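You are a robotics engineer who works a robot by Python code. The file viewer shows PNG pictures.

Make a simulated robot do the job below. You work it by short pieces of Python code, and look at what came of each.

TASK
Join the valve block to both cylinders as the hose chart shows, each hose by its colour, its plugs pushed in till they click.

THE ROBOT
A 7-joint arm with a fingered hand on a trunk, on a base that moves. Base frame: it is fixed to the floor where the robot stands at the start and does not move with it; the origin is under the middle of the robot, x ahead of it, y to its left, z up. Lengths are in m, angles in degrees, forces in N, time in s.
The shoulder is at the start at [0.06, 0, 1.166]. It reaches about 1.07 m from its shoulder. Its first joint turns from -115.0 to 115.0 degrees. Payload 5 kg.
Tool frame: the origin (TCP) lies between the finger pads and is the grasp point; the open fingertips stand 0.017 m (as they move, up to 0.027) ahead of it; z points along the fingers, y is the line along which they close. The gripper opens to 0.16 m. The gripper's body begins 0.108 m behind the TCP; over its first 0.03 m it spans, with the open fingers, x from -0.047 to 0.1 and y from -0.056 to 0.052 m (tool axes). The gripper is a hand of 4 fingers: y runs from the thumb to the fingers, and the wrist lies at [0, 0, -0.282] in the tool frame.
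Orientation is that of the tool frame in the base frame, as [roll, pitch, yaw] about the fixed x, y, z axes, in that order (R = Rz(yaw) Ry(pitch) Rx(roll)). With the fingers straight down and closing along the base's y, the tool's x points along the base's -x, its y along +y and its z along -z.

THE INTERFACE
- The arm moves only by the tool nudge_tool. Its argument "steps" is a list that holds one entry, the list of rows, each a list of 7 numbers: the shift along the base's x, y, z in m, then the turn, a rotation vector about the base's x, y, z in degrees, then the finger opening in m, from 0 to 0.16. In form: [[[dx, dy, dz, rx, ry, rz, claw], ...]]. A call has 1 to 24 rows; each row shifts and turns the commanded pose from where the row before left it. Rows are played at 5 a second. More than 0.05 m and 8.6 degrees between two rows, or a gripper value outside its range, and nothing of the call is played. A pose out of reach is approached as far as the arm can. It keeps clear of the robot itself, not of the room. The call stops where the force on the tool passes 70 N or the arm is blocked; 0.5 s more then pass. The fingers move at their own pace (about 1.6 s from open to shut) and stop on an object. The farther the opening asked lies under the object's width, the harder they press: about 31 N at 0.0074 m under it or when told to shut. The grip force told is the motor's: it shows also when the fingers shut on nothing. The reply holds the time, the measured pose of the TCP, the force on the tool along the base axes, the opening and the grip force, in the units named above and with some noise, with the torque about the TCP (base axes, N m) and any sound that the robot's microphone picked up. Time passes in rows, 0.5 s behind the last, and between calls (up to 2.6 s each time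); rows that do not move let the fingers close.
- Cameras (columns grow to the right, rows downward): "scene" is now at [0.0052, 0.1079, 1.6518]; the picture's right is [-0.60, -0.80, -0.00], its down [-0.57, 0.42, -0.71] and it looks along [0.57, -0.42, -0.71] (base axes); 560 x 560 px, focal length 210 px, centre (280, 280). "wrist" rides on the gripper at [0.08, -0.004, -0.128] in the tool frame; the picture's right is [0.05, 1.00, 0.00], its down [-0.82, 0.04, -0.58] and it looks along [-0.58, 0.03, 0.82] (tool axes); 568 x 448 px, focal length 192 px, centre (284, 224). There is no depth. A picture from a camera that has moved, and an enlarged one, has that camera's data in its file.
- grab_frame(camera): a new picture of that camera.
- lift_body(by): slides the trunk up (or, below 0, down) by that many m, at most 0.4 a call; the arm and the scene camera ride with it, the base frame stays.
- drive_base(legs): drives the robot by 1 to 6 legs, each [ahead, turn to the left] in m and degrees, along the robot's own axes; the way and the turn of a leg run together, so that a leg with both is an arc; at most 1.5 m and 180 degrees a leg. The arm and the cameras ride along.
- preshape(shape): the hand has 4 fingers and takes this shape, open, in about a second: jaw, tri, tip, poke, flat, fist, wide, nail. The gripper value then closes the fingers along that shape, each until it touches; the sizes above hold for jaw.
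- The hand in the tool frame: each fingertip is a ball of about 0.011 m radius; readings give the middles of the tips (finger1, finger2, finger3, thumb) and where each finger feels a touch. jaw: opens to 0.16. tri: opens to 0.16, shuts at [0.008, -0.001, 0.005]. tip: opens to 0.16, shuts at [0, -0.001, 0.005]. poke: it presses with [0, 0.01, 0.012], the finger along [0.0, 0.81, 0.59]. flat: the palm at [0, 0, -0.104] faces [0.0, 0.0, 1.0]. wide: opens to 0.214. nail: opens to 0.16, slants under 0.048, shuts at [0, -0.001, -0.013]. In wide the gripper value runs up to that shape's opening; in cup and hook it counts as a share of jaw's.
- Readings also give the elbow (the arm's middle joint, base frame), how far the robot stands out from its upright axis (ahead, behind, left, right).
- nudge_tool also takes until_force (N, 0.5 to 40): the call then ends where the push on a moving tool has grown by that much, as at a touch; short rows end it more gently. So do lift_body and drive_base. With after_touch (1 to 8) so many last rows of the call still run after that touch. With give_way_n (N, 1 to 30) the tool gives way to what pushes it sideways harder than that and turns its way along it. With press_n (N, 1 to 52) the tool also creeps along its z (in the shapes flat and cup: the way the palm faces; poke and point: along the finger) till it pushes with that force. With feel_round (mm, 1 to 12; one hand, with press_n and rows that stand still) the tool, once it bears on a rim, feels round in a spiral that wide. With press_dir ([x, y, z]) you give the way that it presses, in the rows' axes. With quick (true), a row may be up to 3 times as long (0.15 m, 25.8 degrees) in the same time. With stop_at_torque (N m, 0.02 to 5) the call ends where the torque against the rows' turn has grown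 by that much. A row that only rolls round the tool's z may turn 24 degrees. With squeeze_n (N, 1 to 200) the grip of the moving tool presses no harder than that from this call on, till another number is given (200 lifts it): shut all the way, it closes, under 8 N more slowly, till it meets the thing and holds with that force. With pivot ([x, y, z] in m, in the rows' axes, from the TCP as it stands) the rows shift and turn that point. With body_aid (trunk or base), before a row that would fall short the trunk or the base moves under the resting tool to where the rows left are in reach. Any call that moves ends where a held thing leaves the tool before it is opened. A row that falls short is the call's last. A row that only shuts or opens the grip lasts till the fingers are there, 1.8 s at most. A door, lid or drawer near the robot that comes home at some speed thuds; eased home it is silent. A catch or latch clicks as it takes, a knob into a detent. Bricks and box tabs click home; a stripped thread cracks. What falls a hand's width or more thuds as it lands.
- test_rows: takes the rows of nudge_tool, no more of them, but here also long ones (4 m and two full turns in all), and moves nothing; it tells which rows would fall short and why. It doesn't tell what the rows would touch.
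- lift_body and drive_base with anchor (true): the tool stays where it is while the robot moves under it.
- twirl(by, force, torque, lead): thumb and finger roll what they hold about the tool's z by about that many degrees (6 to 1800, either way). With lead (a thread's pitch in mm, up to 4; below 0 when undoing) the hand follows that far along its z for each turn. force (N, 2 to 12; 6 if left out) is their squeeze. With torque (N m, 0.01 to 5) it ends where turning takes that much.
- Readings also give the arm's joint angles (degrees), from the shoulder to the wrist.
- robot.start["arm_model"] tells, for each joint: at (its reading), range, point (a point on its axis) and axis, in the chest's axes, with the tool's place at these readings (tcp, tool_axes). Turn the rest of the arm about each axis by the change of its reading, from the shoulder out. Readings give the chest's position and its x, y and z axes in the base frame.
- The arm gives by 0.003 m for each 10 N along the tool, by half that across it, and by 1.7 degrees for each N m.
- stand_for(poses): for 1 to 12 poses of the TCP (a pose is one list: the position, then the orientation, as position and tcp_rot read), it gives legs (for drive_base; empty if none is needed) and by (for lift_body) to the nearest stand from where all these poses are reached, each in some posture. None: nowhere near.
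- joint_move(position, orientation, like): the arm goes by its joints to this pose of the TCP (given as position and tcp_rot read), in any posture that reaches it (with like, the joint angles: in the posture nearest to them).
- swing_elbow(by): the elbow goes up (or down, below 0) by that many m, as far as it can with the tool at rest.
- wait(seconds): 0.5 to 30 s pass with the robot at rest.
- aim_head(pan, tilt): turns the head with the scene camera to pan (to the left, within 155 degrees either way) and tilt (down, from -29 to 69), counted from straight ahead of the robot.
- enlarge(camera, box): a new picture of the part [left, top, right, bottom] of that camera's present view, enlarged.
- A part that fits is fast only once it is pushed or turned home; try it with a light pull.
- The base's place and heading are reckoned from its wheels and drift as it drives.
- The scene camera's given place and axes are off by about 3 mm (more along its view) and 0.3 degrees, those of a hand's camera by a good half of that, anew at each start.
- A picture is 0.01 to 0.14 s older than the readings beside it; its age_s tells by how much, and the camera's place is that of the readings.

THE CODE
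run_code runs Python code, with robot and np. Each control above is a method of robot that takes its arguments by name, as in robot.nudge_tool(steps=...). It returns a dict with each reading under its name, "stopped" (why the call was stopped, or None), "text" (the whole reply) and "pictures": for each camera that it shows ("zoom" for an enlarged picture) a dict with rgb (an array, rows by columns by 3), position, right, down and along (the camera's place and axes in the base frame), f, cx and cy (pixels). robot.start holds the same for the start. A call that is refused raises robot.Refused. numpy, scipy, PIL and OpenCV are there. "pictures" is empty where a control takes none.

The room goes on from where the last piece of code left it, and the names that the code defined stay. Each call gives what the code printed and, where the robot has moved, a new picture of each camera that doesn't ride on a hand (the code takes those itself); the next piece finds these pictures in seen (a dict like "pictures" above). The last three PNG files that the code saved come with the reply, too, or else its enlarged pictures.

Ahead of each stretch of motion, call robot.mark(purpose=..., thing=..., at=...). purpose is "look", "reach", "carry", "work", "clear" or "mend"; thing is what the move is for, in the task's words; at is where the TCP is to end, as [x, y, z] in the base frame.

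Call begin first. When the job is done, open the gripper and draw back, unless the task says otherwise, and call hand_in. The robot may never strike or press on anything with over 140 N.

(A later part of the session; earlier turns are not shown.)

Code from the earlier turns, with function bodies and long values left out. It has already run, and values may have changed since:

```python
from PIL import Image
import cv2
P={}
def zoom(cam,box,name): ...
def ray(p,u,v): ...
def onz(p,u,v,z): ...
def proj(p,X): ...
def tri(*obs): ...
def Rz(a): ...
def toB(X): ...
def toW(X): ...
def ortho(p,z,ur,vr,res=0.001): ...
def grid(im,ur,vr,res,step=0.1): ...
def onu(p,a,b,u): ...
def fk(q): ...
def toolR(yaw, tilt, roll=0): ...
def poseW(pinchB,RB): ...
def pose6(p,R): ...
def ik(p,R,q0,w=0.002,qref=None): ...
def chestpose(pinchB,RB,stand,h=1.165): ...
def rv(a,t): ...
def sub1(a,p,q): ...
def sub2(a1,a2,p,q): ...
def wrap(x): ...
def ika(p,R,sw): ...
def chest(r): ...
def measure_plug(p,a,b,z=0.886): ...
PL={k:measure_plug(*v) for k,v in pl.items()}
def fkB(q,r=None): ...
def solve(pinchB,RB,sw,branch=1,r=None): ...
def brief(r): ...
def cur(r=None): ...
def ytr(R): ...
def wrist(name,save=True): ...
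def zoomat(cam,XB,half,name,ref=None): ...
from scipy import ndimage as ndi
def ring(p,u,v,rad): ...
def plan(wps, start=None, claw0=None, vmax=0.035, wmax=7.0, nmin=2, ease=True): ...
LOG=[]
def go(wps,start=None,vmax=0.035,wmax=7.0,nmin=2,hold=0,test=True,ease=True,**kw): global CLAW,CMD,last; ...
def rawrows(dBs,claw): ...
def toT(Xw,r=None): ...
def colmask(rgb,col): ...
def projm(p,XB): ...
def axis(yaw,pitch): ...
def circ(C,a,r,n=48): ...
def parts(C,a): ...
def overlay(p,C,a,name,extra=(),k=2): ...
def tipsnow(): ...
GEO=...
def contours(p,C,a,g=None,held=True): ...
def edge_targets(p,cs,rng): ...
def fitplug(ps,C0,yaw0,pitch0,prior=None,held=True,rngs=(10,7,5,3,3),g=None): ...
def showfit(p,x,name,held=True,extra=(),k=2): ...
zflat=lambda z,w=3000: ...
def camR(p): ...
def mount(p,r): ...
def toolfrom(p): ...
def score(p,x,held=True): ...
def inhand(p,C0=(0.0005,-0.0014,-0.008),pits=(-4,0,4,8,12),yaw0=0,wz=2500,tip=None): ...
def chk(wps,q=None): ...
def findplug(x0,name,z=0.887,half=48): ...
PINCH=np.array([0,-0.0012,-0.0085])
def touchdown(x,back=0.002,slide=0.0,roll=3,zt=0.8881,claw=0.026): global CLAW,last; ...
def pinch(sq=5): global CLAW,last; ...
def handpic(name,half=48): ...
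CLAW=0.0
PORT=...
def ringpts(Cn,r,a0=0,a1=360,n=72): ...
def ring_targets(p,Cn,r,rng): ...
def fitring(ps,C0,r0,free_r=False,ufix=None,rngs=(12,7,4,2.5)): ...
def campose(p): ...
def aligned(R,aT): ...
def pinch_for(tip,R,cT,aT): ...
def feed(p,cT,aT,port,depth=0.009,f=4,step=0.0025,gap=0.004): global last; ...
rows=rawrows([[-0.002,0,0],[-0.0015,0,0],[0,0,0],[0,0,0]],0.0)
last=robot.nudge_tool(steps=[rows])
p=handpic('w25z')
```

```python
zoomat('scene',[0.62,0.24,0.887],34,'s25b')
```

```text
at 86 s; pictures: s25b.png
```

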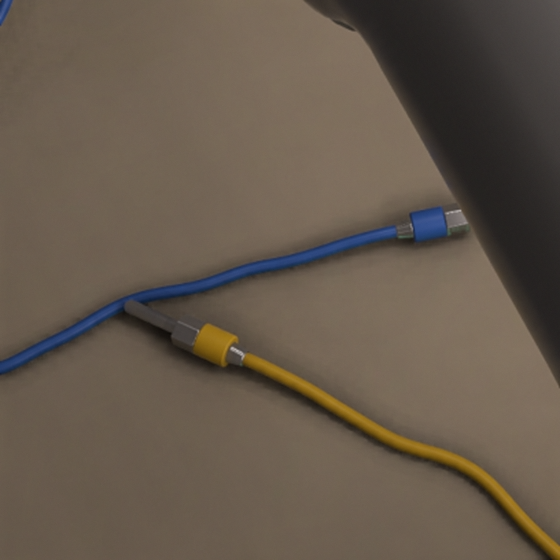

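```python
A,yw,L=measure_plug(P['s25b'],(428,224),(466,218),0.887);print(A,yw)
A2,yw2,L=measure_plug(P['s21z'],(321,316),(364,309),0.887);print(A2,yw2)
PL['bN']=np.r_[A-[0.002,0.001,0],yw2,0];x=PL['bN']
def release(claw=0.026):
    global last,CLAW
    last=robot.nudge_tool(steps=[rawrows([[0.0015,0,0]],claw)+rawrows([[0,0,0]],claw)]);CLAW=claw;brief(last)
robot.mark(purpose='clear',thing='blue hose plug in PAD DOWN',at=[float(t) for t in toW([0.86,0.38,0.965])])
release()
robot.mark(purpose='reach',thing='second blue hose plug',at=[float(t) for t in toW(x[:3]-[0,0,0.008])])
p0_,R0_=cur();pre=x[:3]-axis(x[3],0)*0.006+[0,0,0.04]
go([(p0_+[-0.006,0,0.03],R0_,0.026),((0.80,0.32,0.985),toolR(-20,0,3),0.026),((0.69,0.21,0.965),toolR(x[3]+10,0,3),0.026),(pre,toolR(x[3],0,3),0.026)],vmax=0.035)
x=findplug(PL['bN'],'w26p')
```

```text
[0.6497 0.1695 0.887 ] -81.58796687255827
[0.6491 0.1705 0.887 ] -81.27156819464399
{'stopped': None, 'clock': 87.2, 'finger_gap': 0.023, 'finger_force': 0.1, 'joint angles': [-30.3, 70.0, 15.7, 35.8, -38.2, 90.7, -82.7]}
 pinchB [0.8714 0.3838 0.9304] F_B [-0.1  1.3 -0.4] M_B [ 0.02 -0.   -0.01] ytr [-0.  -2.5  2.7]
  ['fingertips: [[0.0296, 0.1105, -0.0039], [-0.0006, 0.0241, -0.0107], [-0.0299, 0.109, -0.0033], [-0.0001, -0.026, -0.0143]]', "joints allow a turn about the tool's z of: [270.0, -90.0]"]
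15 rows
{'stopped': None, 'clock': 90.7, 'finger_gap': 0.0258, 'finger_force': 0.1, 'joint angles': [-28.0, 24.4, 1.5, 121.3, -11.6, 36.0, 8.5]}
 pinchB [0.6465 0.1748 0.9273] F_B [-0.6  0.3  0.1] M_B [ 0.04  0.01 -0.02] ytr [-81.   -0.3   3.3]
  ['fingertips: [[0.0296, 0.1253, -0.0142], [-0.0006, 0.0241, -0.0107], [-0.0301, 0.1245, -0.0153], [-0.0001, -0.026, -0.0143]]', "joints allow a turn about the tool's z of: [260.0, -220.0]"]
plug [  0.6482   0.1694   0.8869 -77.3479  -0.1709] score 0.74 res 0.49
at 91 s; pictures: scene, w26p.png
```

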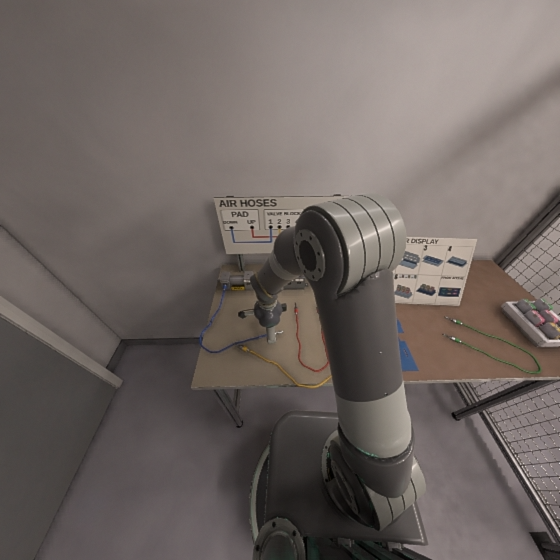

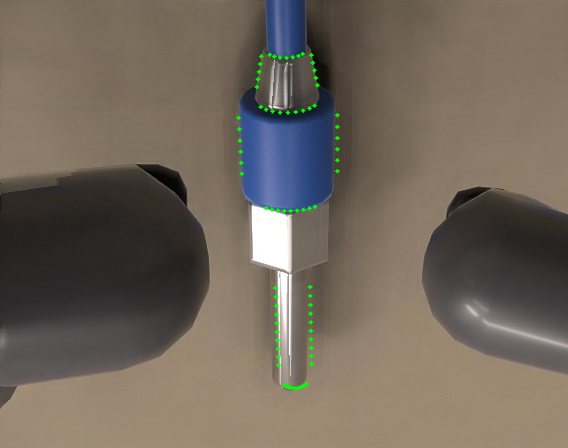

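```python
def edge_targets(p,cs,rng):
    if '_g' not in p: p['_g']=ndi.gaussian_filter(cv2.cvtColor(np.ascontiguousarray(p['rgb']).astype(np.float32)/255,cv2.COLOR_RGB2LAB).astype(float)*[2.55,1,1],(1.0,1.0,0))
    G_=p['_g'];T_=[];N_=[];W_=[]
    for name,X in cs:
        uv=np.nan_to_num(projm(p,X));tg=np.gradient(uv,axis=0);tg/=np.linalg.norm(tg,axis=1)[:,None]+1e-9;nn=np.c_[-tg[:,1],tg[:,0]]
        ds=np.arange(-rng-1,rng+1.01,0.25);S=uv[:,None,:]+nn[:,None,:]*ds[None,:,None]
        V=np.stack([ndi.map_coordinates(G_[...,c],[S[...,1]-.5,S[...,0]-.5],order=1,mode='nearest') for c in range(3)],-1)
        V[...,0]=np.minimum(V[...,0],np.median(G_[...,0])*1.35)
        wt=np.array([0.1,1,1]) if name in('front','junction','tailend','sleeve') else np.array([0.4,1.5,1.5])
        gr=np.linalg.norm((V[:,8:]-V[:,:-8])*wt,axis=-1);dd=ds[4:-4];gr=gr*np.exp(-0.5*(dd/(rng*1.1))**2)
        i=gr.argmax(1);T_.append(uv+nn*dd[i][:,None]);N_.append(nn);W_.append(np.clip(gr.max(1)/5,0,1))
    return np.vstack(T_),np.vstack(N_),np.concatenate(W_)
x=findplug(x,'w26p')
def grip(x,name,back=0.002,slide=0.0,zt=0.8881,roll=3,claw=0.026):
    global last,CLAW
    touchdown(x,back=back,slide=slide,zt=zt,roll=roll,claw=claw)
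    p=handpic(name,56);xx,e=fitplug(p,x[:3],x[3],0,held=False,prior=zflat(zt-0.001,1500));t,R=toolfrom(p);cT=R.T@(xx[:3]-t);print('before pinch',cT,xx[3:],e)
    z=cur()[0][2]
    if z>zt+0.002 or abs(cT[1])>0.005 or abs(cT[0]+back)>0.003: raise RuntimeError('check')
    dy=np.clip(cT[1]+0.0005,-0.0025,0.0025)
    rows=rawrows([R[:,1]*dy*np.array([1,1,0])],0.0)+rawrows([[0,0,0]]*3,0.0)
    last=robot.nudge_tool(steps=[rows],squeeze_n=5,press_n=3);CLAW=0.0;brief(last)
grip(x,'w27z')
```

```text
plug [  0.6481   0.1695   0.8869 -77.5328  -0.0343] score 0.71 res 0.43
{'stopped': "stopped in row 11: the force on the tool changed by as much as was asked; the commanded pose now lies on the row's line, as far along as the tool got", 'clock': 93.8, 'finger_gap': 0.0259, 'finger_force': 0.0, 'joint angles': [-27.2, 29.5, 1.8, 121.1, -11.7, 31.0, 7.5]}
 pinchB [0.6501 0.1686 0.8879] F_B [0.  0.4 1.8] M_B [-0.01  0.02 -0.04] ytr [-77.9   0.2   2.9]
  ['fingertips: [[0.0296, 0.1253, -0.0142], [-0.0006, 0.0241, -0.0107], [-0.0301, 0.1245, -0.0153], [-0.0001, -0.026, -0.0143]]', 'touch: [-, -, -, [0.0006, -0.0253, -0.0015]]', "joints allow a turn about the tool's z of: [260.0, -220.0]", "stopped in row 11: the force on the tool changed by as much as was asked; the commanded pose now lies on the row's line, as far along as the tool got"]
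before pinch [-0.0023 -0.0025 -0.0065] [-77.8049   0.9789] 0.7904734545123228
{'stopped': None, 'clock': 95.1, 'finger_gap': 0.0094, 'finger_force': 4.9, 'joint angles': [-27.4, 29.2, 1.8, 121.5, -11.6, 30.7, 7.8]}
 pinchB [0.6461 0.17   0.8873] F_B [ 1.5 -0.3  0.7] M_B [-0.01 -0.    0.01] ytr [-77.9   0.2   2.9]
  ['mean force: [-0.22, -0.11, 0.98]', 'fingertips: [[0.0305, 0.1191, -0.0101], [-0.0001, 0.0135, -0.0112], [-0.03, 0.1188, -0.0093], [-0.0004, -0.0198, -0.014]]', 'touch: [-, [0.0001, 0.0048, -0.0102], -, [-0.0004, -0.0106, -0.0101]]', "joints allow a turn about the tool's z of: [260.0, -220.0]"]
at 95 s; pictures: scene, w26p.png, w27z.png
```

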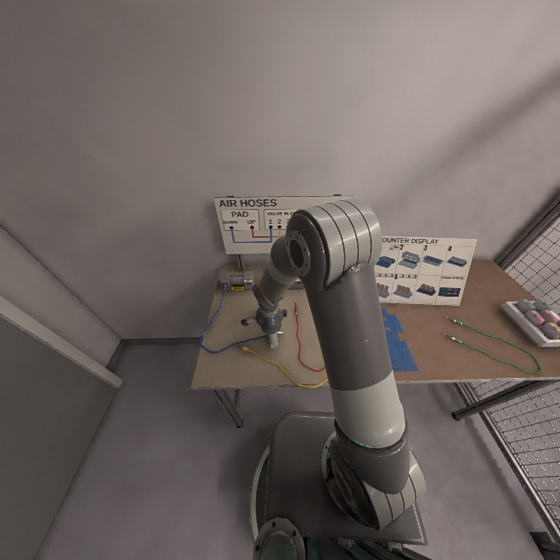

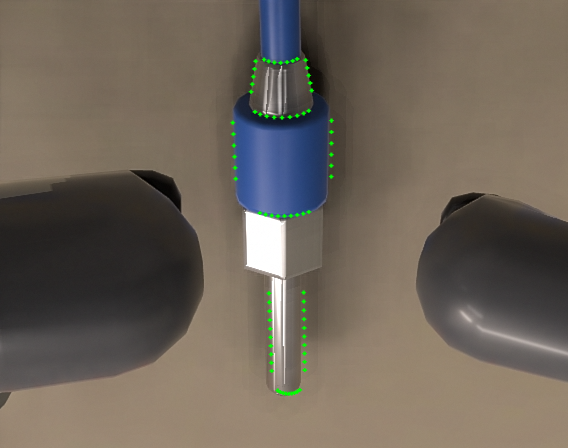

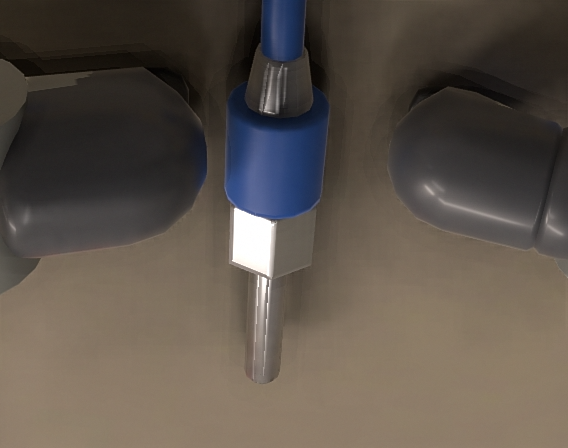

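```python
def pixT(p,u,v,x):
    t,R=toolfrom(p);o,d=ray(p,u,v);o=R.T@(toB(o)-t);d=R.T@toB(d);return o+d*(x-o[0])/d[0]
w=P['w11']
for k,uv,xx in [('f1K2',(880,358),0.0405),('f1K1',(921,417),0.0415),('f2K2',(682,431),0.0105),('f2K1',(797,499),0.0115),('tK2',(446,420),0.0145),('tK1',(311,477),0.016)]:
    print(k,pixT(w,uv[0]/2,uv[1]/2,xx))
```

```text
f1K2 [ 0.0405  0.0905 -0.0197]
f1K1 [ 0.0415  0.0737 -0.0571]
f2K2 [ 0.0105  0.0386 -0.0173]
f2K1 [ 0.0115  0.0617 -0.0511]
tK2 [ 0.0145 -0.0396 -0.0235]
tK1 [ 0.016  -0.0642 -0.0553]
at 95 s; pictures: none, as the robot has not moved
```

```python
def hand_spheres(hold=True,op=0.0):
    S=[]
    def cap(a,b,r,n=6,tag=''):
        for t in np.linspace(0,1,n): S.append((np.array(a)*(1-t)+np.array(b)*t,r,tag))
    def knuckle(c,r,hw,tag):
        for t in np.linspace(0,2*np.pi,16,endpoint=False):
            for dx in(-hw,0,hw): S.append((np.array(c)+[dx,r*np.cos(t),r*np.sin(t)],0.0003,tag))
    for sx,nm in((0.03,'f1'),(-0.03,'f3')):
        tip,k2,k1=([sx,0.096,0.003],[sx,0.089,-0.0205],[sx,0.072,-0.058]) if hold else ([sx,0.124,-0.014],[sx,0.104,-0.030],[sx,0.077,-0.061])
        cap(tip,k2,0.0102,tag=nm);cap(k2,k1,0.0102,tag=nm);cap(k1,[sx,0.04,-0.11],0.012,tag=nm);knuckle(k2,0.011,0.0105,nm+'K2');knuckle(k1,0.0125,0.0115,nm+'K1')
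    tip,k2,k1=[0,0.013+op,-0.0116],[0,0.0386+op,-0.0173],[0,0.0617+op*.6,-0.051]
    cap(tip,k2,0.0097,tag='f2');cap(k2,k1,0.0102,tag='f2');knuckle(k2,0.011,0.0105,'f2K2');knuckle(k1,0.0125,0.0115,'f2K1')
    tip,k2,k1=[0,-0.0175-op,-0.014],[0,-0.040-op,-0.0235],[0,-0.0645-op*.6,-0.0555]
    cap(tip,k2,0.012,tag='t');cap(k2,k1,0.013,tag='t');cap(k1,[0,-0.035,-0.11],0.016,tag='tbase');knuckle(k2,0.0135,0.0145,'tK2');knuckle(k1,0.016,0.016,'tK1')
    for xx in(-0.02,0.02):
        for yy in(-0.027,0.025): cap([xx,yy,-0.135],[xx,yy,-0.15],0.03,3,'palm')
    cap([0,0,-0.17],[0,0,-0.29],0.048,tag='wrist');cap([0.085,-0.004,-0.13],[0.085,-0.004,-0.13],0.022,1,'cam');cap([-0.065,0,-0.16],[-0.065,0,-0.16],0.02,1,'box')
    return np.array([s[0] for s in S]),np.array([s[1] for s in S]),[s[2] for s in S]
BOX={'block':((0.895,0.003,0.88),(0.96,0.2025,0.9605)),'solL':((0.906,0.113,0.96),(0.95,0.185,0.9805)),'solR':((0.906,0.0205,0.96),(0.95,0.0925,0.9805)),'table':((0.45,-1.1,0.8),(1.1,0.44,0.88)),'chart':((1.0,-0.2,1.02),(1.03,0.38,1.31))}
for k in('DOWN','UP','IN','OUT'): BOX['cap'+k]=((0.895,PORT[k][1]-0.0225,0.88),(0.952,PORT[k][1]+0.0225,0.9615))
BOX['barP']=((0.901,0.296,0.905),(0.945,0.362,0.95));BOX['barL']=((0.901,-0.157,0.905),(0.945,-0.091,0.95));BOX['rod']=((0.917,-0.226,0.92),(0.93,-0.2,0.935))
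CA,CB=np.array([0.805,-0.273,0.881]),np.array([0.96,-0.286,1.143]);CD=np.array([-0.06,-1,0]);CD/=np.linalg.norm(CD)
def clearance(pinchB,RB,plugged=(),hold=True,op=0.0,top=3):
    X,r,tag=hand_spheres(hold,op);X=(X-PINCH)@RB.T+pinchB;out=[]
    for k,(lo,hi) in BOX.items():
        d=np.linalg.norm(np.maximum(np.maximum(np.array(lo)-X,X-np.array(hi)),0),axis=1)-r;i=d.argmin();out.append((round(d[i]*1000,1),k,tag[i]))
    for k in plugged:
        c=PORT[k];best=(9,0)
        for u0,u1,rr in((0.868,0.895,0.0077),(0.86,0.868,0.005),(0.80,0.86,0.003)):
            d=np.linalg.norm(X-np.c_[np.clip(X[:,0],u0,u1),np.full(len(X),c[1]),np.full(len(X),c[2])],axis=1)-r-rr;i=d.argmin()
            if d[i]<best[0]: best=(d[i],i)
        out.append((round(best[0]*1000,1),'plug'+k,tag[best[1]]))
    e=CB-CA;Lc=np.linalg.norm(e);e=e/Lc;a=np.clip((X-CA)@e,0,Lc);b=np.clip((X-CA)@CD,0,0.43);d=np.linalg.norm(X-CA-np.outer(a,e)-np.outer(b,CD),axis=1)-r;i=d.argmin();out.append((round(d[i]*1000,1),'card',tag[i]))
    return [(float(a),b,c) for a,b,c in sorted(out)[:top]]
for k,pg in [('1',['DOWN']),('2',['DOWN','1','UP']),('3',['1','2','UP']),('4',['1','2','3']),('IN',['2','3','4'])]:
    for ro in (34,38,42,46,50):
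        print(k,ro,clearance(PORT[k]+[-0.021,0,0.001],toolR(0,-2,ro),pg))
for k,pg in [('UP',['DOWN','1']),('OUT',['4','IN'])]:
    for ti,ro in ((0,20),(0,36),(20,28),(30,24),(30,28),(35,22),(40,18),(40,22)):
        print(k,ti,ro,clearance(PORT[k]+[-0.021,0,0.001],toolR(0,ti,ro),pg))
```

```text
1 34 [(0.8, 'capUP', 'f3'), (2.5, 'block', 'tK1'), (8.6, 'solR', 'palm')]
1 38 [(2.1, 'solR', 'palm'), (2.4, 'block', 'tbase'), (6.8, 'capUP', 'f3')]
1 42 [(-4.7, 'solR', 'palm'), (2.2, 'block', 'tbase'), (12.5, 'capUP', 'f3')]
1 46 [(-11.6, 'solR', 'palm'), (2.0, 'block', 'tbase'), (16.9, 'table', 'tK2')]
1 50 [(-18.2, 'solR', 'palm'), (-0.9, 'block', 'palm'), (13.6, 'table', 'tK1')]
2 34 [(1.3, 'solL', 'f3K2'), (2.5, 'block', 'tK1'), (8.6, 'solR', 'palm')]
2 38 [(2.1, 'solL', 'f3K2'), (2.1, 'solR', 'palm'), (2.4, 'block', 'tbase')]
2 42 [(-4.7, 'solR', 'palm'), (2.2, 'block', 'tbase'), (4.8, 'solL', 'f3')]
2 46 [(-11.4, 'solR', 'palm'), (2.0, 'block', 'tbase'), (6.5, 'solL', 'f3')]
2 50 [(-16.3, 'solR', 'palm'), (-0.9, 'block', 'palm'), (8.6, 'solL', 'f3')]
3 34 [(-8.1, 'solL', 'f3'), (1.8, 'block', 'f3'), (16.7, 'plug2', 'f2K2')]
3 38 [(-7.8, 'solL', 'f3'), (2.7, 'block', 'tK1'), (19.5, 'plug2', 'f2K2')]
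3 42 [(-5.8, 'solL', 'f3'), (2.9, 'block', 'tK1'), (18.5, 'capIN', 'palm')]
3 46 [(-0.7, 'solL', 'f3'), (2.9, 'block', 'tK1'), (9.7, 'capIN', 'palm')]
3 50 [(0.8, 'capIN', 'palm'), (2.9, 'block', 'tK1'), (4.4, 'solL', 'f3')]
4 34 [(-7.9, 'solL', 'f3'), (0.8, 'solR', 'f3K2'), (1.8, 'block', 'f3')]
4 38 [(-7.8, 'solL', 'f3'), (2.0, 'solR', 'f3K2'), (2.3, 'capIN', 'tbase')]
4 42 [(-5.7, 'solL', 'f3'), (2.2, 'capIN', 'tbase'), (3.6, 'solR', 'f3')]
4 46 [(0.4, 'solL', 'f3'), (1.9, 'capIN', 'tbase'), (5.5, 'solR', 'f3')]
4 50 [(-1.9, 'capIN', 'palm'), (5.7, 'block', 'tK2'), (7.0, 'solL', 'f3')]
IN 34 [(-7.2, 'solR', 'f3'), (1.8, 'block', 'f3'), (2.6, 'capOUT', 'tK1')]
IN 38 [(-4.7, 'solR', 'f3'), (2.5, 'capOUT', 'tK1'), (7.0, 'capIN', 'tK2')]
IN 42 [(-0.5, 'solR', 'f3'), (2.3, 'capOUT', 'tbase'), (6.5, 'capIN', 'tK2')]
IN 46 [(1.9, 'capOUT', 'tbase'), (5.7, 'solR', 'f3'), (6.2, 'capIN', 'tK2')]
IN 50 [(-2.8, 'card', 'wrist'), (-1.9, 'capOUT', 'palm'), (6.0, 'capIN', 'tK2')]
UP 0 20 [(-10.2, 'capDOWN', 'f3'), (-3.8, 'barP', 'f3'), (4.7, 'block', 'tK1')]
UP 0 36 [(-2.5, 'plug1', 'tbase'), (4.7, 'block', 'tK1'), (4.8, 'capDOWN', 'f3')]
UP 20 28 [(2.1, 'capDOWN', 'f3'), (2.1, 'plug1', 'tK1'), (10.9, 'capUP', 't')]
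UP 30 24 [(1.0, 'capDOWN', 'f3'), (6.2, 'plug1', 'tK1'), (6.7, 'plugDOWN', 'f1')]
UP 30 28 [(2.5, 'plug1', 'tK1'), (7.4, 'capDOWN', 'f3'), (11.8, 'capUP', 't')]
UP 35 22 [(0.4, 'capDOWN', 'f3'), (1.5, 'plugDOWN', 'f1'), (8.8, 'plug1', 'tK1')]
UP 40 18 [(-5.0, 'plugDOWN', 'f1'), (-3.2, 'capDOWN', 'f3'), (8.3, 'barP', 'f3')]
UP 40 22 [(-0.3, 'plugDOWN', 'f1'), (3.0, 'capDOWN', 'f3'), (9.8, 'plug1', 'tK1')]
OUT 0 20 [(-10.2, 'capIN', 'f3'), (-4.2, 'barL', 'f3'), (0.7, 'card', 'palm')]
OUT 0 36 [(-27.1, 'card', 'palm'), (5.0, 'capIN', 'f3'), (7.5, 'capOUT', 'tK2')]
OUT 20 28 [(2.2, 'capIN', 'f3'), (5.4, 'card', 'tbase'), (10.9, 'capOUT', 't')]
OUT 30 24 [(1.1, 'capIN', 'f3'), (7.1, 'plugIN', 'f1'), (7.7, 'card', 'tK1')]
OUT 30 28 [(6.3, 'card', 'tbase'), (7.6, 'capIN', 'f3'), (11.8, 'capOUT', 't')]
OUT 35 22 [(0.5, 'capIN', 'f3'), (2.0, 'plugIN', 'f1'), (7.8, 'card', 'tK1')]
OUT 40 18 [(-4.3, 'plugIN', 'f1'), (-3.2, 'capIN', 'f3'), (7.6, 'card', 'tK1')]
OUT 40 22 [(0.2, 'plugIN', 'f1'), (3.1, 'capIN', 'f3'), (6.9, 'card', 'tK1')]
at 95 s; pictures: none, as the robot has not moved
```

```python
robot.mark(purpose='carry',thing='blue hose plug to valve port 1',at=[float(t) for t in toW([0.873,0.179,0.921])])
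p0_,R0_=cur()
go([(p0_+[0.002,0,0.018],R0_,0),((0.70,0.165,0.945),toolR(-60,0,10),0),((0.775,0.165,0.95),toolR(-22,0,25),0),((0.833,0.1738,0.929),toolR(0,-1.5,37),0)],vmax=0.025,wmax=7.5,squeeze_n=18)
def look_port(k,name,c0=(-0.002,-0.001,-0.0075),pits=(-2,2,6),tip=None):
    p=handpic(name,58);x,cT,aT=inhand(p,C0=c0,pits=pits,tip=tip)
    pr=zoomat('wrist',PORT[k]-[0.008,0,0],36,name+'r',P[name+'_full'])
    g,e=fitring([pr],PORT[k],0.00945,True,0.895);g2,e2=fitring([pr],g[:3],0.00948)
    print('ring u fixed',g[:3],'r %.5f'%g[3],'res %.2f'%e,'| r fixed',g2[:3])
    a=showfit(p,x,None,k=1);b=showfit(pr,x,None,extra=[ringpts(g[:3],g[3])],k=1)
    Image.fromarray(np.hstack([a,b])).save(name+'.png')
    return p,x,cT,aT,g,g2
p,x,cT,aT,g,g2=look_port('1','w28')
zoomat('scene',[0.72,0.2,0.89],80,'s28z')
```

```text
14 rows
{'stopped': None, 'clock': 98.4, 'finger_gap': 0.0069, 'finger_force': 18.0, 'joint angles': [23.5, 58.3, 47.0, 87.7, -16.4, 52.7, -101.3]}
 pinchB [0.8333 0.1714 0.9287] F_B [ 0.   0.2 -0.1] M_B [-0.02  0.02 -0.01] ytr [ 0.1 -1.4 36.8]
  ['fingertips: [[0.0307, 0.0938, 0.0048], [-0.0002, 0.0123, -0.0117], [-0.0295, 0.0953, 0.0037], [-0.0007, -0.0178, -0.0136]]', 'touch: [-, [-0.0003, 0.005, -0.0102], -, [-0.0003, -0.0088, -0.0116]]', "joints allow a turn about the tool's z of: [360.0, -90.0]"]
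plug in tool [-0.0026 -0.0013 -0.0075] pitch 2.7 yaw -0.1 res 0.28 score 0.81 
  bench [ 0.8357  0.1727  0.9289 -0.6081  1.0103] tip [0.885  0.1721 0.9297]
ring u fixed [0.895  0.1752 0.9274] r 0.00952 res 0.13 | r fixed [0.8945 0.1749 0.9278]
at 98 s; pictures: scene, w28r.png, w28.png, s28z.png
```

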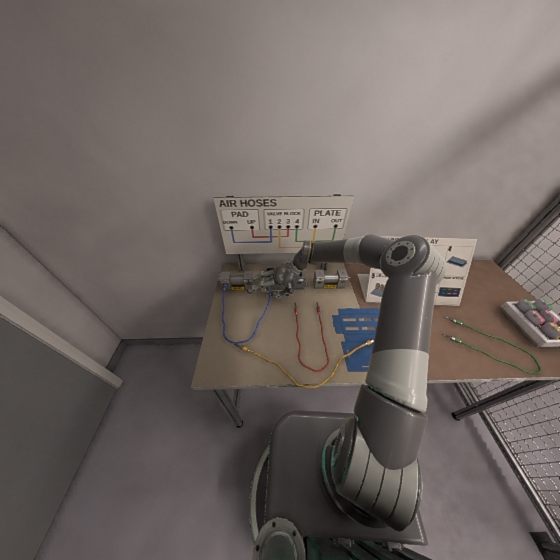

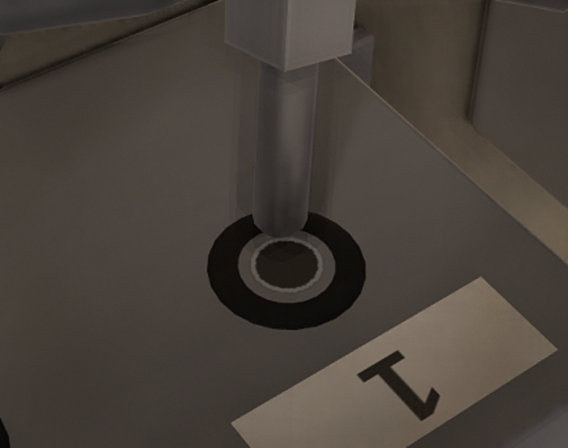

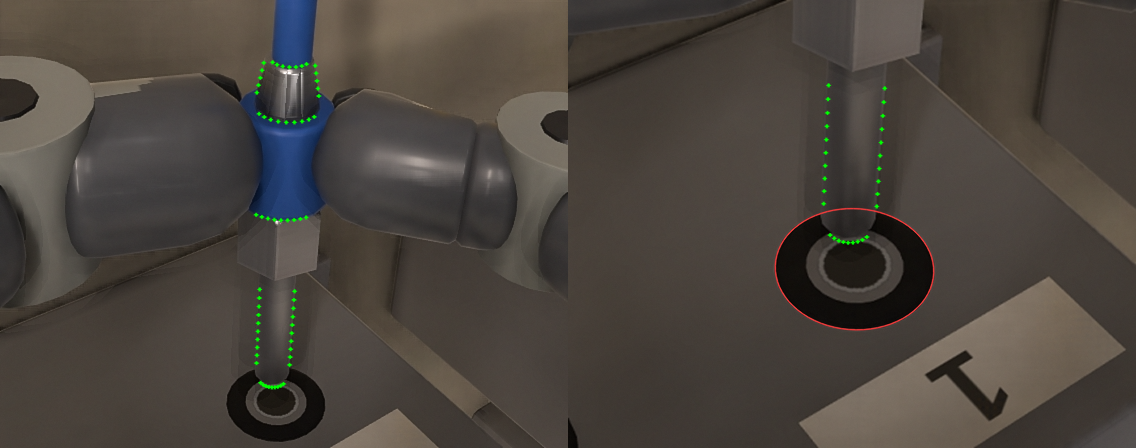

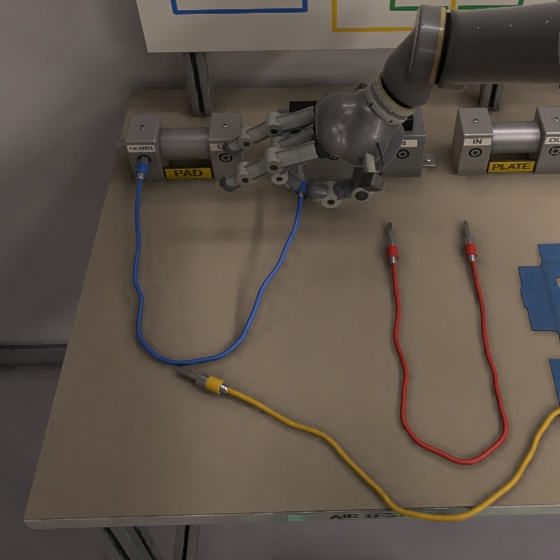

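```python
def push_home(name,cT,over=0.0045):
    global last
    p=handpic(name,58);pc=campose(p)[0];rem=0.8955-0.019+cT[0]+over-pc[0];print('at',pc,'to go',rem)
    n1=int((rem-0.011)//0.003);n2=int(np.ceil((rem-n1*0.003)/0.002))
    rows=rawrows([[0.003,0,0]]*n1+[[(rem-n1*0.003)/n2,0,0]]*n2,0.0)
    last=robot.nudge_tool(steps=[rows],until_force=22);LOG.append(last);brief(last)
    return 'snap' in last['text'] or 'click' in last['text']
def pull_check(name):
    global last
    F=-toB(last['ft_force'])[0];d=float(np.clip((F+5)/2.5,0.003,0.009))
    rows=rawrows([[-d*0.4,0,0],[-d*0.35,0,0],[-d*0.25,0,0],[0,0,0],[0,0,0]],0.0)
    last=robot.nudge_tool(steps=[rows]);brief(last)
    p=handpic(name,58);print(campose(p)[0])
robot.mark(purpose='work',thing='blue hose plug into valve port 1',at=[float(t) for t in toW([0.873,0.179,0.921])])
feed(p,cT,aT,g[:3]+[0,0,0.0002])
if not last['stopped']:
    if push_home('w29',cT): pull_check('w30')
    else: handpic('w30',58)
else: handpic('w29',58)
```

```text
{'stopped': None, 'clock': 100.4, 'finger_gap': 0.0069, 'finger_force': 18.0, 'joint angles': [21.0, 60.6, 46.1, 81.8, -18.0, 57.2, -102.5]}
 pinchB [0.8525 0.1754 0.9279] F_B [-2.7 -0.8  0.1] M_B [-0.   -0.02 -0.07] ytr [ 0.1 -2.4 36.7]
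  ['fingertips: [[0.0307, 0.0938, 0.0048], [-0.0002, 0.0123, -0.0117], [-0.0295, 0.0953, 0.0037], [-0.0007, -0.0178, -0.0136]]', 'touch: [-, [-0.0002, 0.0047, -0.0098], -, [-0.0007, -0.0095, -0.0112]]', "joints allow a turn about the tool's z of: [360.0, -90.0]"]
at [0.8517 0.175  0.9289] to go 0.026697259357633674
{'stopped': None, 'clock': 102.8, 'finger_gap': 0.0069, 'finger_force': 18.0, 'joint angles': [18.9, 62.7, 45.2, 76.1, -19.2, 60.8, -103.5]}
 pinchB [0.8736 0.1744 0.9288] F_B [-14.3  -2.4   1.4] M_B [-0.04 -0.14 -0.18] ytr [-0.  -2.5 36.9]
  ['fingertips: [[0.0307, 0.0938, 0.0048], [-0.0002, 0.0123, -0.0117], [-0.0295, 0.0953, 0.0037], [-0.0007, -0.0178, -0.0136]]', 'touch: [-, [0.0007, 0.0049, -0.0098], -, [0.0003, -0.0089, -0.0105]]', "joints allow a turn about the tool's z of: [360.0, -80.0]", 'heard: snap']
{'stopped': None, 'clock': 103.9, 'finger_gap': 0.0069, 'finger_force': 17.4, 'joint angles': [19.3, 62.3, 45.4, 77.0, -19.0, 60.2, -103.5]}
 pinchB [0.8716 0.1745 0.9293] F_B [ 3.8 -0.8  0.5] M_B [0.02 0.01 0.  ] ytr [ 0.4 -2.2 36.8]
  ['mean force: [3.29, -1.35, 0.04]', 'fingertips: [[0.0307, 0.0938, 0.0048], [-0.0002, 0.0123, -0.0117], [-0.0295, 0.0953, 0.0037], [-0.0007, -0.0178, -0.0136]]', 'touch: [-, [0.0002, 0.0048, -0.0101], -, [0.0005, -0.0083, -0.0108]]', "joints allow a turn about the tool's z of: [360.0, -80.0]"]
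[0.8723 0.1734 0.929 ]
at 104 s; pictures: scene, w29.png, w30.png
```

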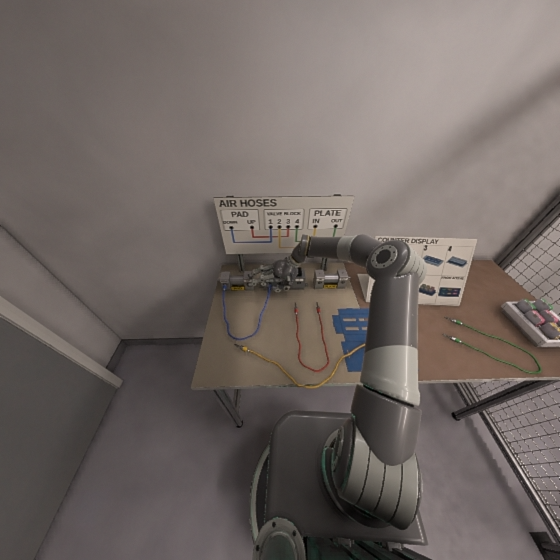

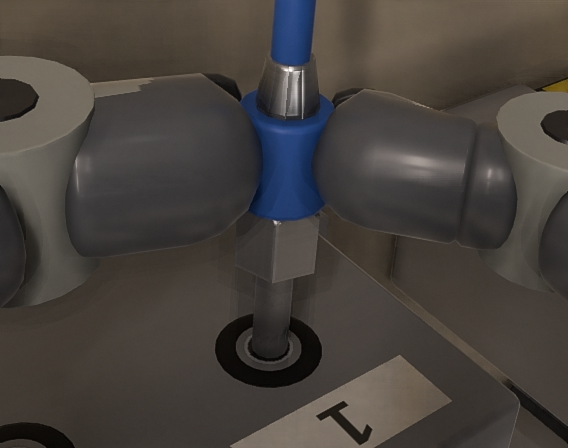

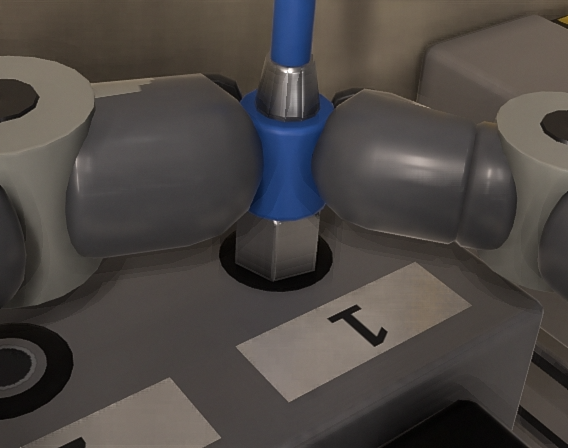

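```python
PL['rL']=np.array([0.7605,0.0555,0.887,0,0]);PL['rR']=np.array([0.760,-0.045,0.887,0,0])
robot.mark(purpose='clear',thing='blue hose plug in valve port 1',at=[float(t) for t in toW([0.85,0.15,0.955])])
release()
x=PL['rL']
robot.mark(purpose='reach',thing='red hose plug',at=[float(t) for t in toW(x[:3]-[0,0,0.008])])
p0_,R0_=cur();pre=x[:3]-axis(x[3],0)*0.006+[0,0,0.04]
go([(p0_+[-0.012,0,0]-R0_[:,2]*0.028,R0_,0.026),((0.80,0.10,0.965),toolR(0,0,18),0.026),(pre,toolR(x[3],0,3),0.026)],vmax=0.03)
x=findplug(PL['rL'],'w31p')
w=wrist('w31')
zoomat('scene',[0.70,0.2,0.89],70,'s31z')
```

```text
{'stopped': None, 'clock': 104.9, 'finger_gap': 0.0231, 'finger_force': 0.0, 'joint angles': [19.1, 62.4, 45.3, 76.9, -19.1, 60.3, -103.4]}
 pinchB [0.8713 0.175  0.9293] F_B [-1.   0.3  0.6] M_B [ 0.   -0.01  0.01] ytr [ 0.3 -2.4 36.7]
  ['fingertips: [[0.0302, 0.1082, -0.0012], [0.0, 0.0234, -0.0126], [-0.0302, 0.1079, -0.0026], [0.0002, -0.0279, -0.0138]]', "joints allow a turn about the tool's z of: [360.0, -80.0]"]
8 rows
{'stopped': None, 'clock': 107.0, 'finger_gap': 0.0266, 'finger_force': 0.0, 'joint angles': [12.4, 36.7, 29.5, 105.9, -33.8, 49.6, -80.1]}
 pinchB [0.753  0.0563 0.9259] F_B [-0.1 -0.3 -0.3] M_B [-0.01 -0.01  0.  ] ytr [-0.1  0.1  3.3]
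  ['fingertips: [[0.0303, 0.124, -0.0151], [-0.0006, 0.0233, -0.0121], [-0.0292, 0.124, -0.0136], [0.0002, -0.0256, -0.0135]]', "joints allow a turn about the tool's z of: [360.0, -110.0]"]
plug [ 0.759   0.0569  0.8869 -0.1082  0.3835] score 0.82 res 0.27
at 107 s; pictures: scene, w31p.png, w31.png, s31z.png
```

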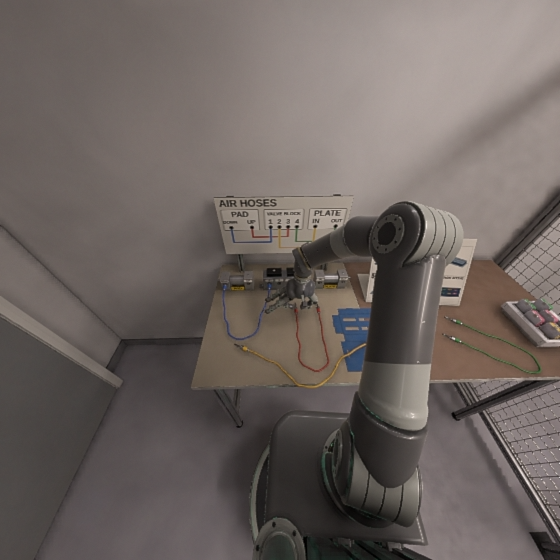

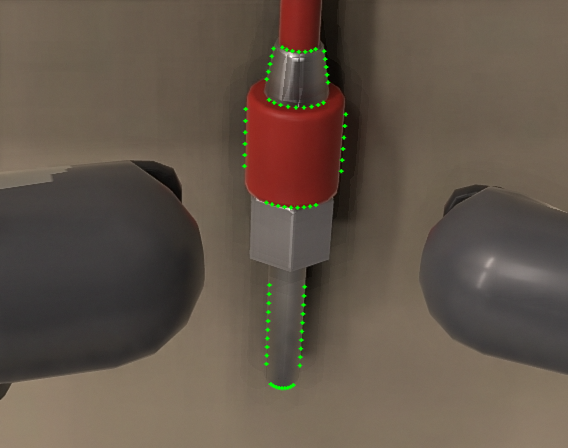

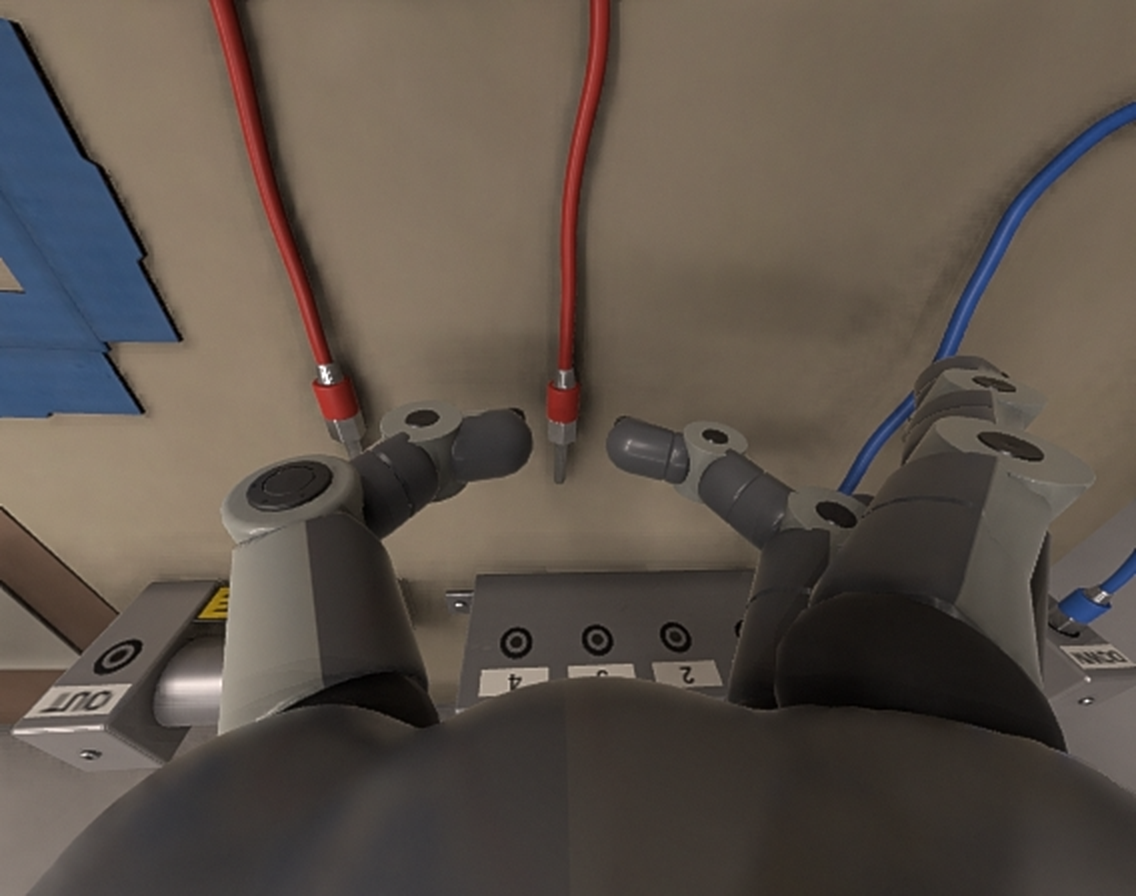

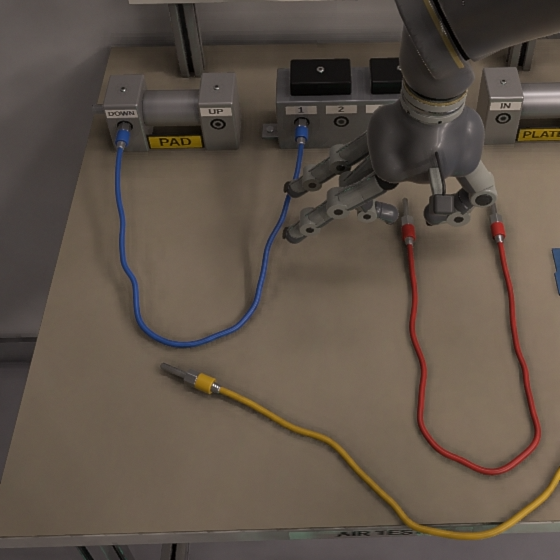

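```python
grip(x,'w32z',back=0.0035)
zoomat('scene',[0.78,0.13,0.89],34,'s32z')
for ti,ro,du in ((-2,24,-0.043),(-2,26,-0.043),(-2,28,-0.041),(14,26,-0.041),(28,26,-0.039),(28,26,-0.021),(26,27,-0.021)):
    print(ti,ro,du,clearance(PORT['UP']+[du,0,0.001],toolR(0,ti,ro),['DOWN','1']))
```

```text
{'stopped': "stopped in row 11: the force on the tool changed by as much as was asked; the commanded pose now lies on the row's line, as far along as the tool got", 'clock': 110.1, 'finger_gap': 0.0266, 'finger_force': 0.1, 'joint angles': [10.4, 40.7, 27.4, 105.4, -35.0, 45.6, -77.1]}
 pinchB [0.756  0.0576 0.8874] F_B [ 0.  -0.1  1. ] M_B [0.   0.   0.05] ytr [-0.3 -0.   3. ]
  ['fingertips: [[0.0303, 0.124, -0.0151], [-0.0006, 0.0233, -0.0121], [-0.03, 0.1321, -0.0232], [0.0002, -0.0256, -0.0135]]', 'touch: [-, -, -, [-0.0005, -0.0259, -0.0006]]', "joints allow a turn about the tool's z of: [350.0, -110.0]", "stopped in row 11: the force on the tool changed by as much as was asked; the commanded pose now lies on the row's line, as far along as the tool got"]
before pinch [-0.0023 -0.0013 -0.0068] [-0.148   0.6469] 0.462505856620244
{'stopped': None, 'clock': 112.8, 'finger_gap': 0.0082, 'finger_force': 5.2, 'joint angles': [11.2, 40.9, 27.9, 105.3, -34.5, 45.5, -77.8]}
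 pinchB [0.7574 0.0575 0.889 ] F_B [-0.1  1.5  4.6] M_B [ 0.49  0.04 -0.01] ytr [-0.2 -0.   3.8]
  ['mean force: [0.54, 1.74, 3.81]', 'fingertips: [[0.0297, 0.1051, -0.0008], [0.0001, 0.0136, -0.0115], [-0.0306, 0.1067, -0.0013], [0.0002, -0.0192, -0.0137]]', 'touch: [[0.0304, 0.1048, 0.0068], [-0.0001, 0.0052, -0.0093], [-0.0297, 0.1059, 0.0081], [0.0006, -0.0092, -0.0104]]', "joints allow a turn about the tool's z of: [350.0, -110.0]"]
-2 24 -0.043 [(3.1, 'capDOWN', 'f3'), (5.7, 'plug1', 'tK1'), (11.1, 'barP', 'f3')]
-2 26 -0.043 [(3.2, 'capDOWN', 'f3'), (3.6, 'plug1', 'tK1'), (12.1, 'barP', 'f3')]
-2 28 -0.041 [(1.3, 'capDOWN', 'f3'), (1.5, 'plug1', 'tK1'), (11.9, 'barP', 'f3')]
14 26 -0.041 [(0.8, 'capDOWN', 'f3'), (6.8, 'plug1', 'tK1'), (13.0, 'barP', 'f3')]
28 26 -0.039 [(4.9, 'capDOWN', 'f3'), (7.8, 'plug1', 'tK1'), (11.8, 'plugDOWN', 'f1')]
28 26 -0.021 [(3.1, 'capDOWN', 'f3'), (4.3, 'plug1', 'tK1'), (10.8, 'plugDOWN', 'f1')]
26 27 -0.021 [(3.3, 'plug1', 'tK1'), (3.6, 'capDOWN', 'f3'), (11.4, 'capUP', 't')]
at 113 s; pictures: scene, w32z.png, s32z.png
```

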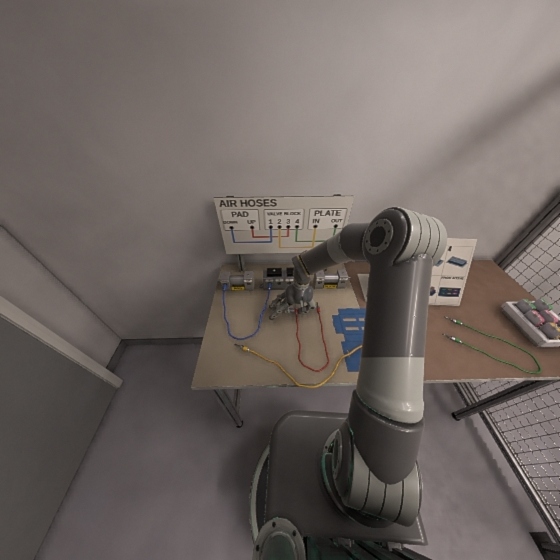

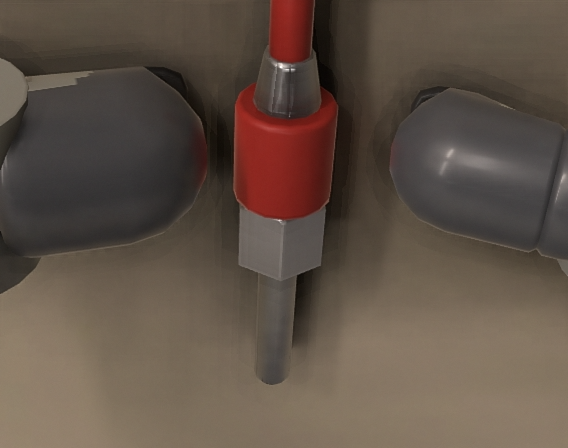

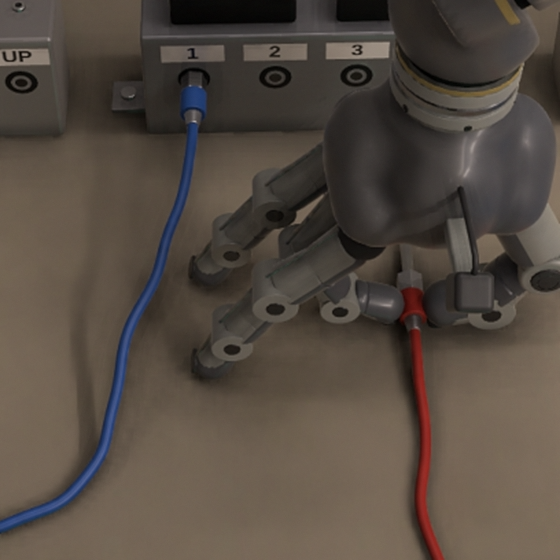

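```python
robot.mark(purpose='carry',thing='red hose plug to PAD UP',at=[float(t) for t in toW([0.873,0.277,0.92])])
p0_,R0_=cur()
go([(p0_+[0.002,0,0.022],toolR(0,0,6),0),((0.785,0.11,0.975),toolR(8,0,14),0),((0.812,0.235,0.975),toolR(6,-1,22),0),((0.826,0.272,0.945),toolR(0,-1.5,24),0),((0.833,0.2738,0.929),toolR(0,-2,24),0)],vmax=0.025,squeeze_n=18)
p,x,cT,aT,g,g2=look_port('UP','w33')
zoomat('scene',[0.70,0.13,0.89],90,'s33z')
```

```text
14 rows
{'stopped': None, 'clock': 116.1, 'finger_gap': 0.0064, 'finger_force': 17.9, 'joint angles': [2.7, 54.6, 38.0, 81.0, -24.3, 54.4, -82.5]}
 pinchB [0.8329 0.2721 0.9283] F_B [-0.1 -0.5 -1.1] M_B [ 0.01 -0.03 -0.02] ytr [ 0.  -2.  23.3]
  ['fingertips: [[0.0298, 0.0959, 0.0037], [-0.0004, 0.0122, -0.0125], [-0.0297, 0.0943, 0.0035], [0.0001, -0.018, -0.0139]]', 'touch: [-, [0.0009, 0.0054, -0.0102], -, [-0.0004, -0.0083, -0.0097]]', "joints allow a turn about the tool's z of: [320.0, -100.0]"]
plug in tool [-0.0026 -0.0012 -0.0063] pitch 4.0 yaw 0.4 res 0.35 score 0.74 
  bench [ 0.835   0.273   0.9252 -0.3435  2.1656] tip [0.8843 0.2727 0.9271]
ring u fixed [0.895  0.2739 0.9284] r 0.00946 res 0.13 | r fixed [0.8953 0.274  0.9282]
at 117 s; pictures: scene, w33r.png, w33.png, s33z.png
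```

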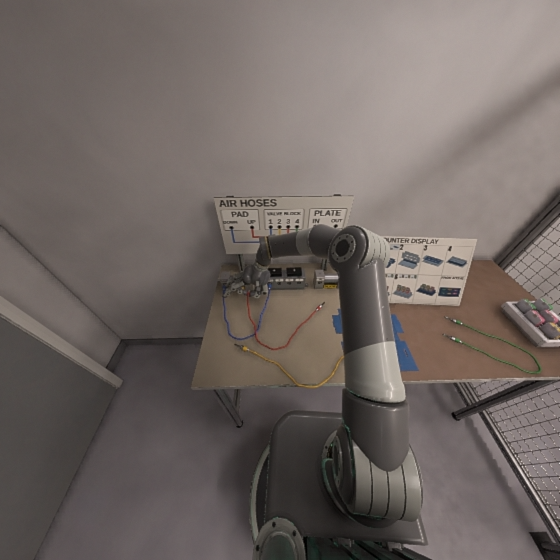

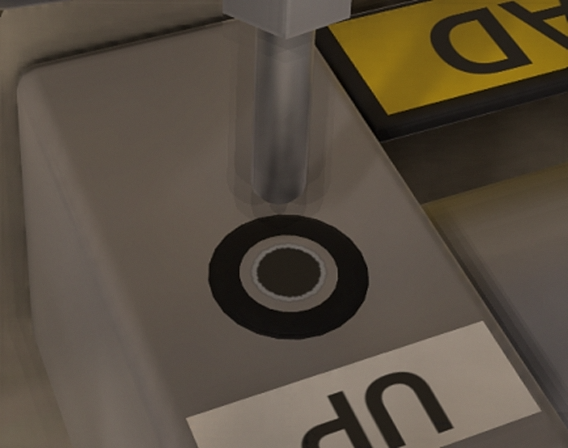

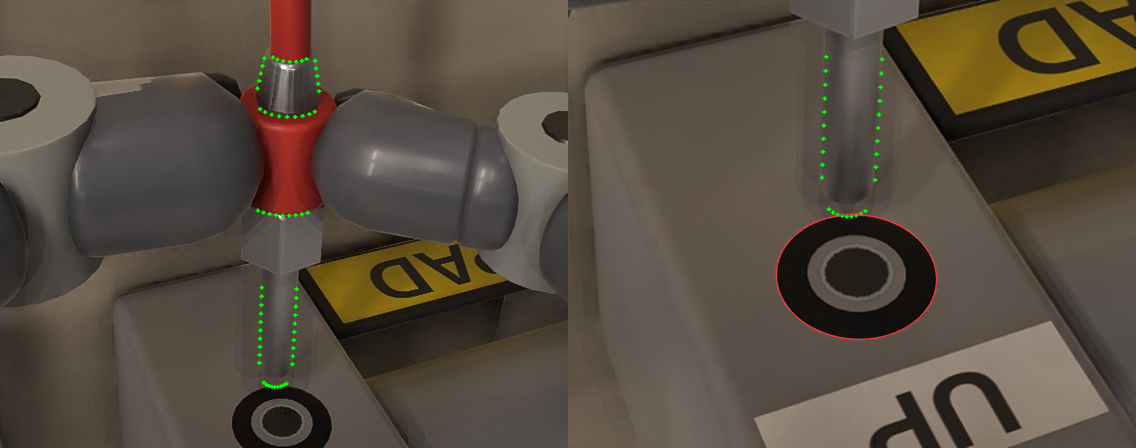

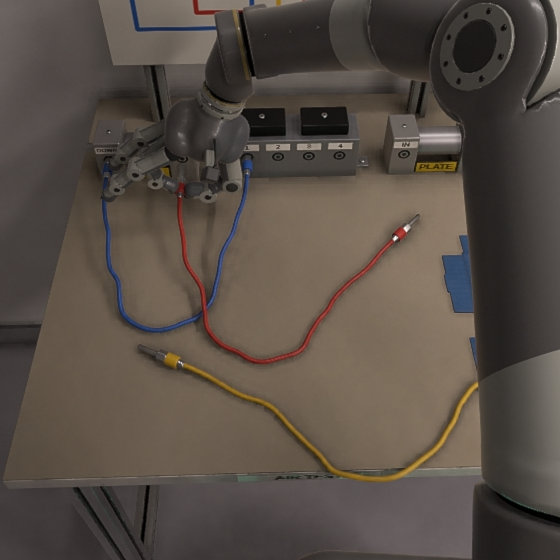

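```python
def refit(name,tip_r,c0=(-0.002,-0.001,-0.0075)):
    p=P[name];pr=P[name+'r'];o,d=ray(pr,*tip_r);tip=proj(p,o+d*0.2)
    t,R=toolfrom(p);a=R@np.array([-1,0,-0.02]);C=t+R@np.array(c0)
    def pr_(y): return np.r_[((R.T@(y[:3]-t))[2]-c0[2])*2500,4*(projm(p,contours(p,y[:3],axis(*y[3:]))[-1][1][4])-tip)]
    x,e=fitplug(p,C,np.degrees(np.arctan2(a[1],a[0])),np.degrees(np.arcsin(a[2])),prior=pr_,rngs=(12,7,4,2.5,2))
    cT=R.T@(x[:3]-t);aT=R.T@axis(*x[3:])
    print('plug in tool',cT,'pitch %.1f yaw %.1f'%(np.degrees(np.arcsin(-aT[2])),np.degrees(np.arctan2(aT[1],-aT[0]))),'res %.2f'%e,'bench',x,'tip',x[:3]+GEO['tip']*axis(*x[3:]))
    Image.fromarray(np.hstack([showfit(p,x,None,k=1),showfit(pr,x,None,k=1)])).save(name+'.png')
    return x,cT,aT
x,cT,aT=refit('w33',(279,204.5))
```

```text
plug in tool [-0.0023 -0.0012 -0.0067] pitch 3.5 yaw 0.4 res 0.27 bench [ 0.8347  0.2729  0.9256 -0.0965  1.6883] tip [0.884  0.2728 0.927 ]
at 117 s; pictures: w33.png
```

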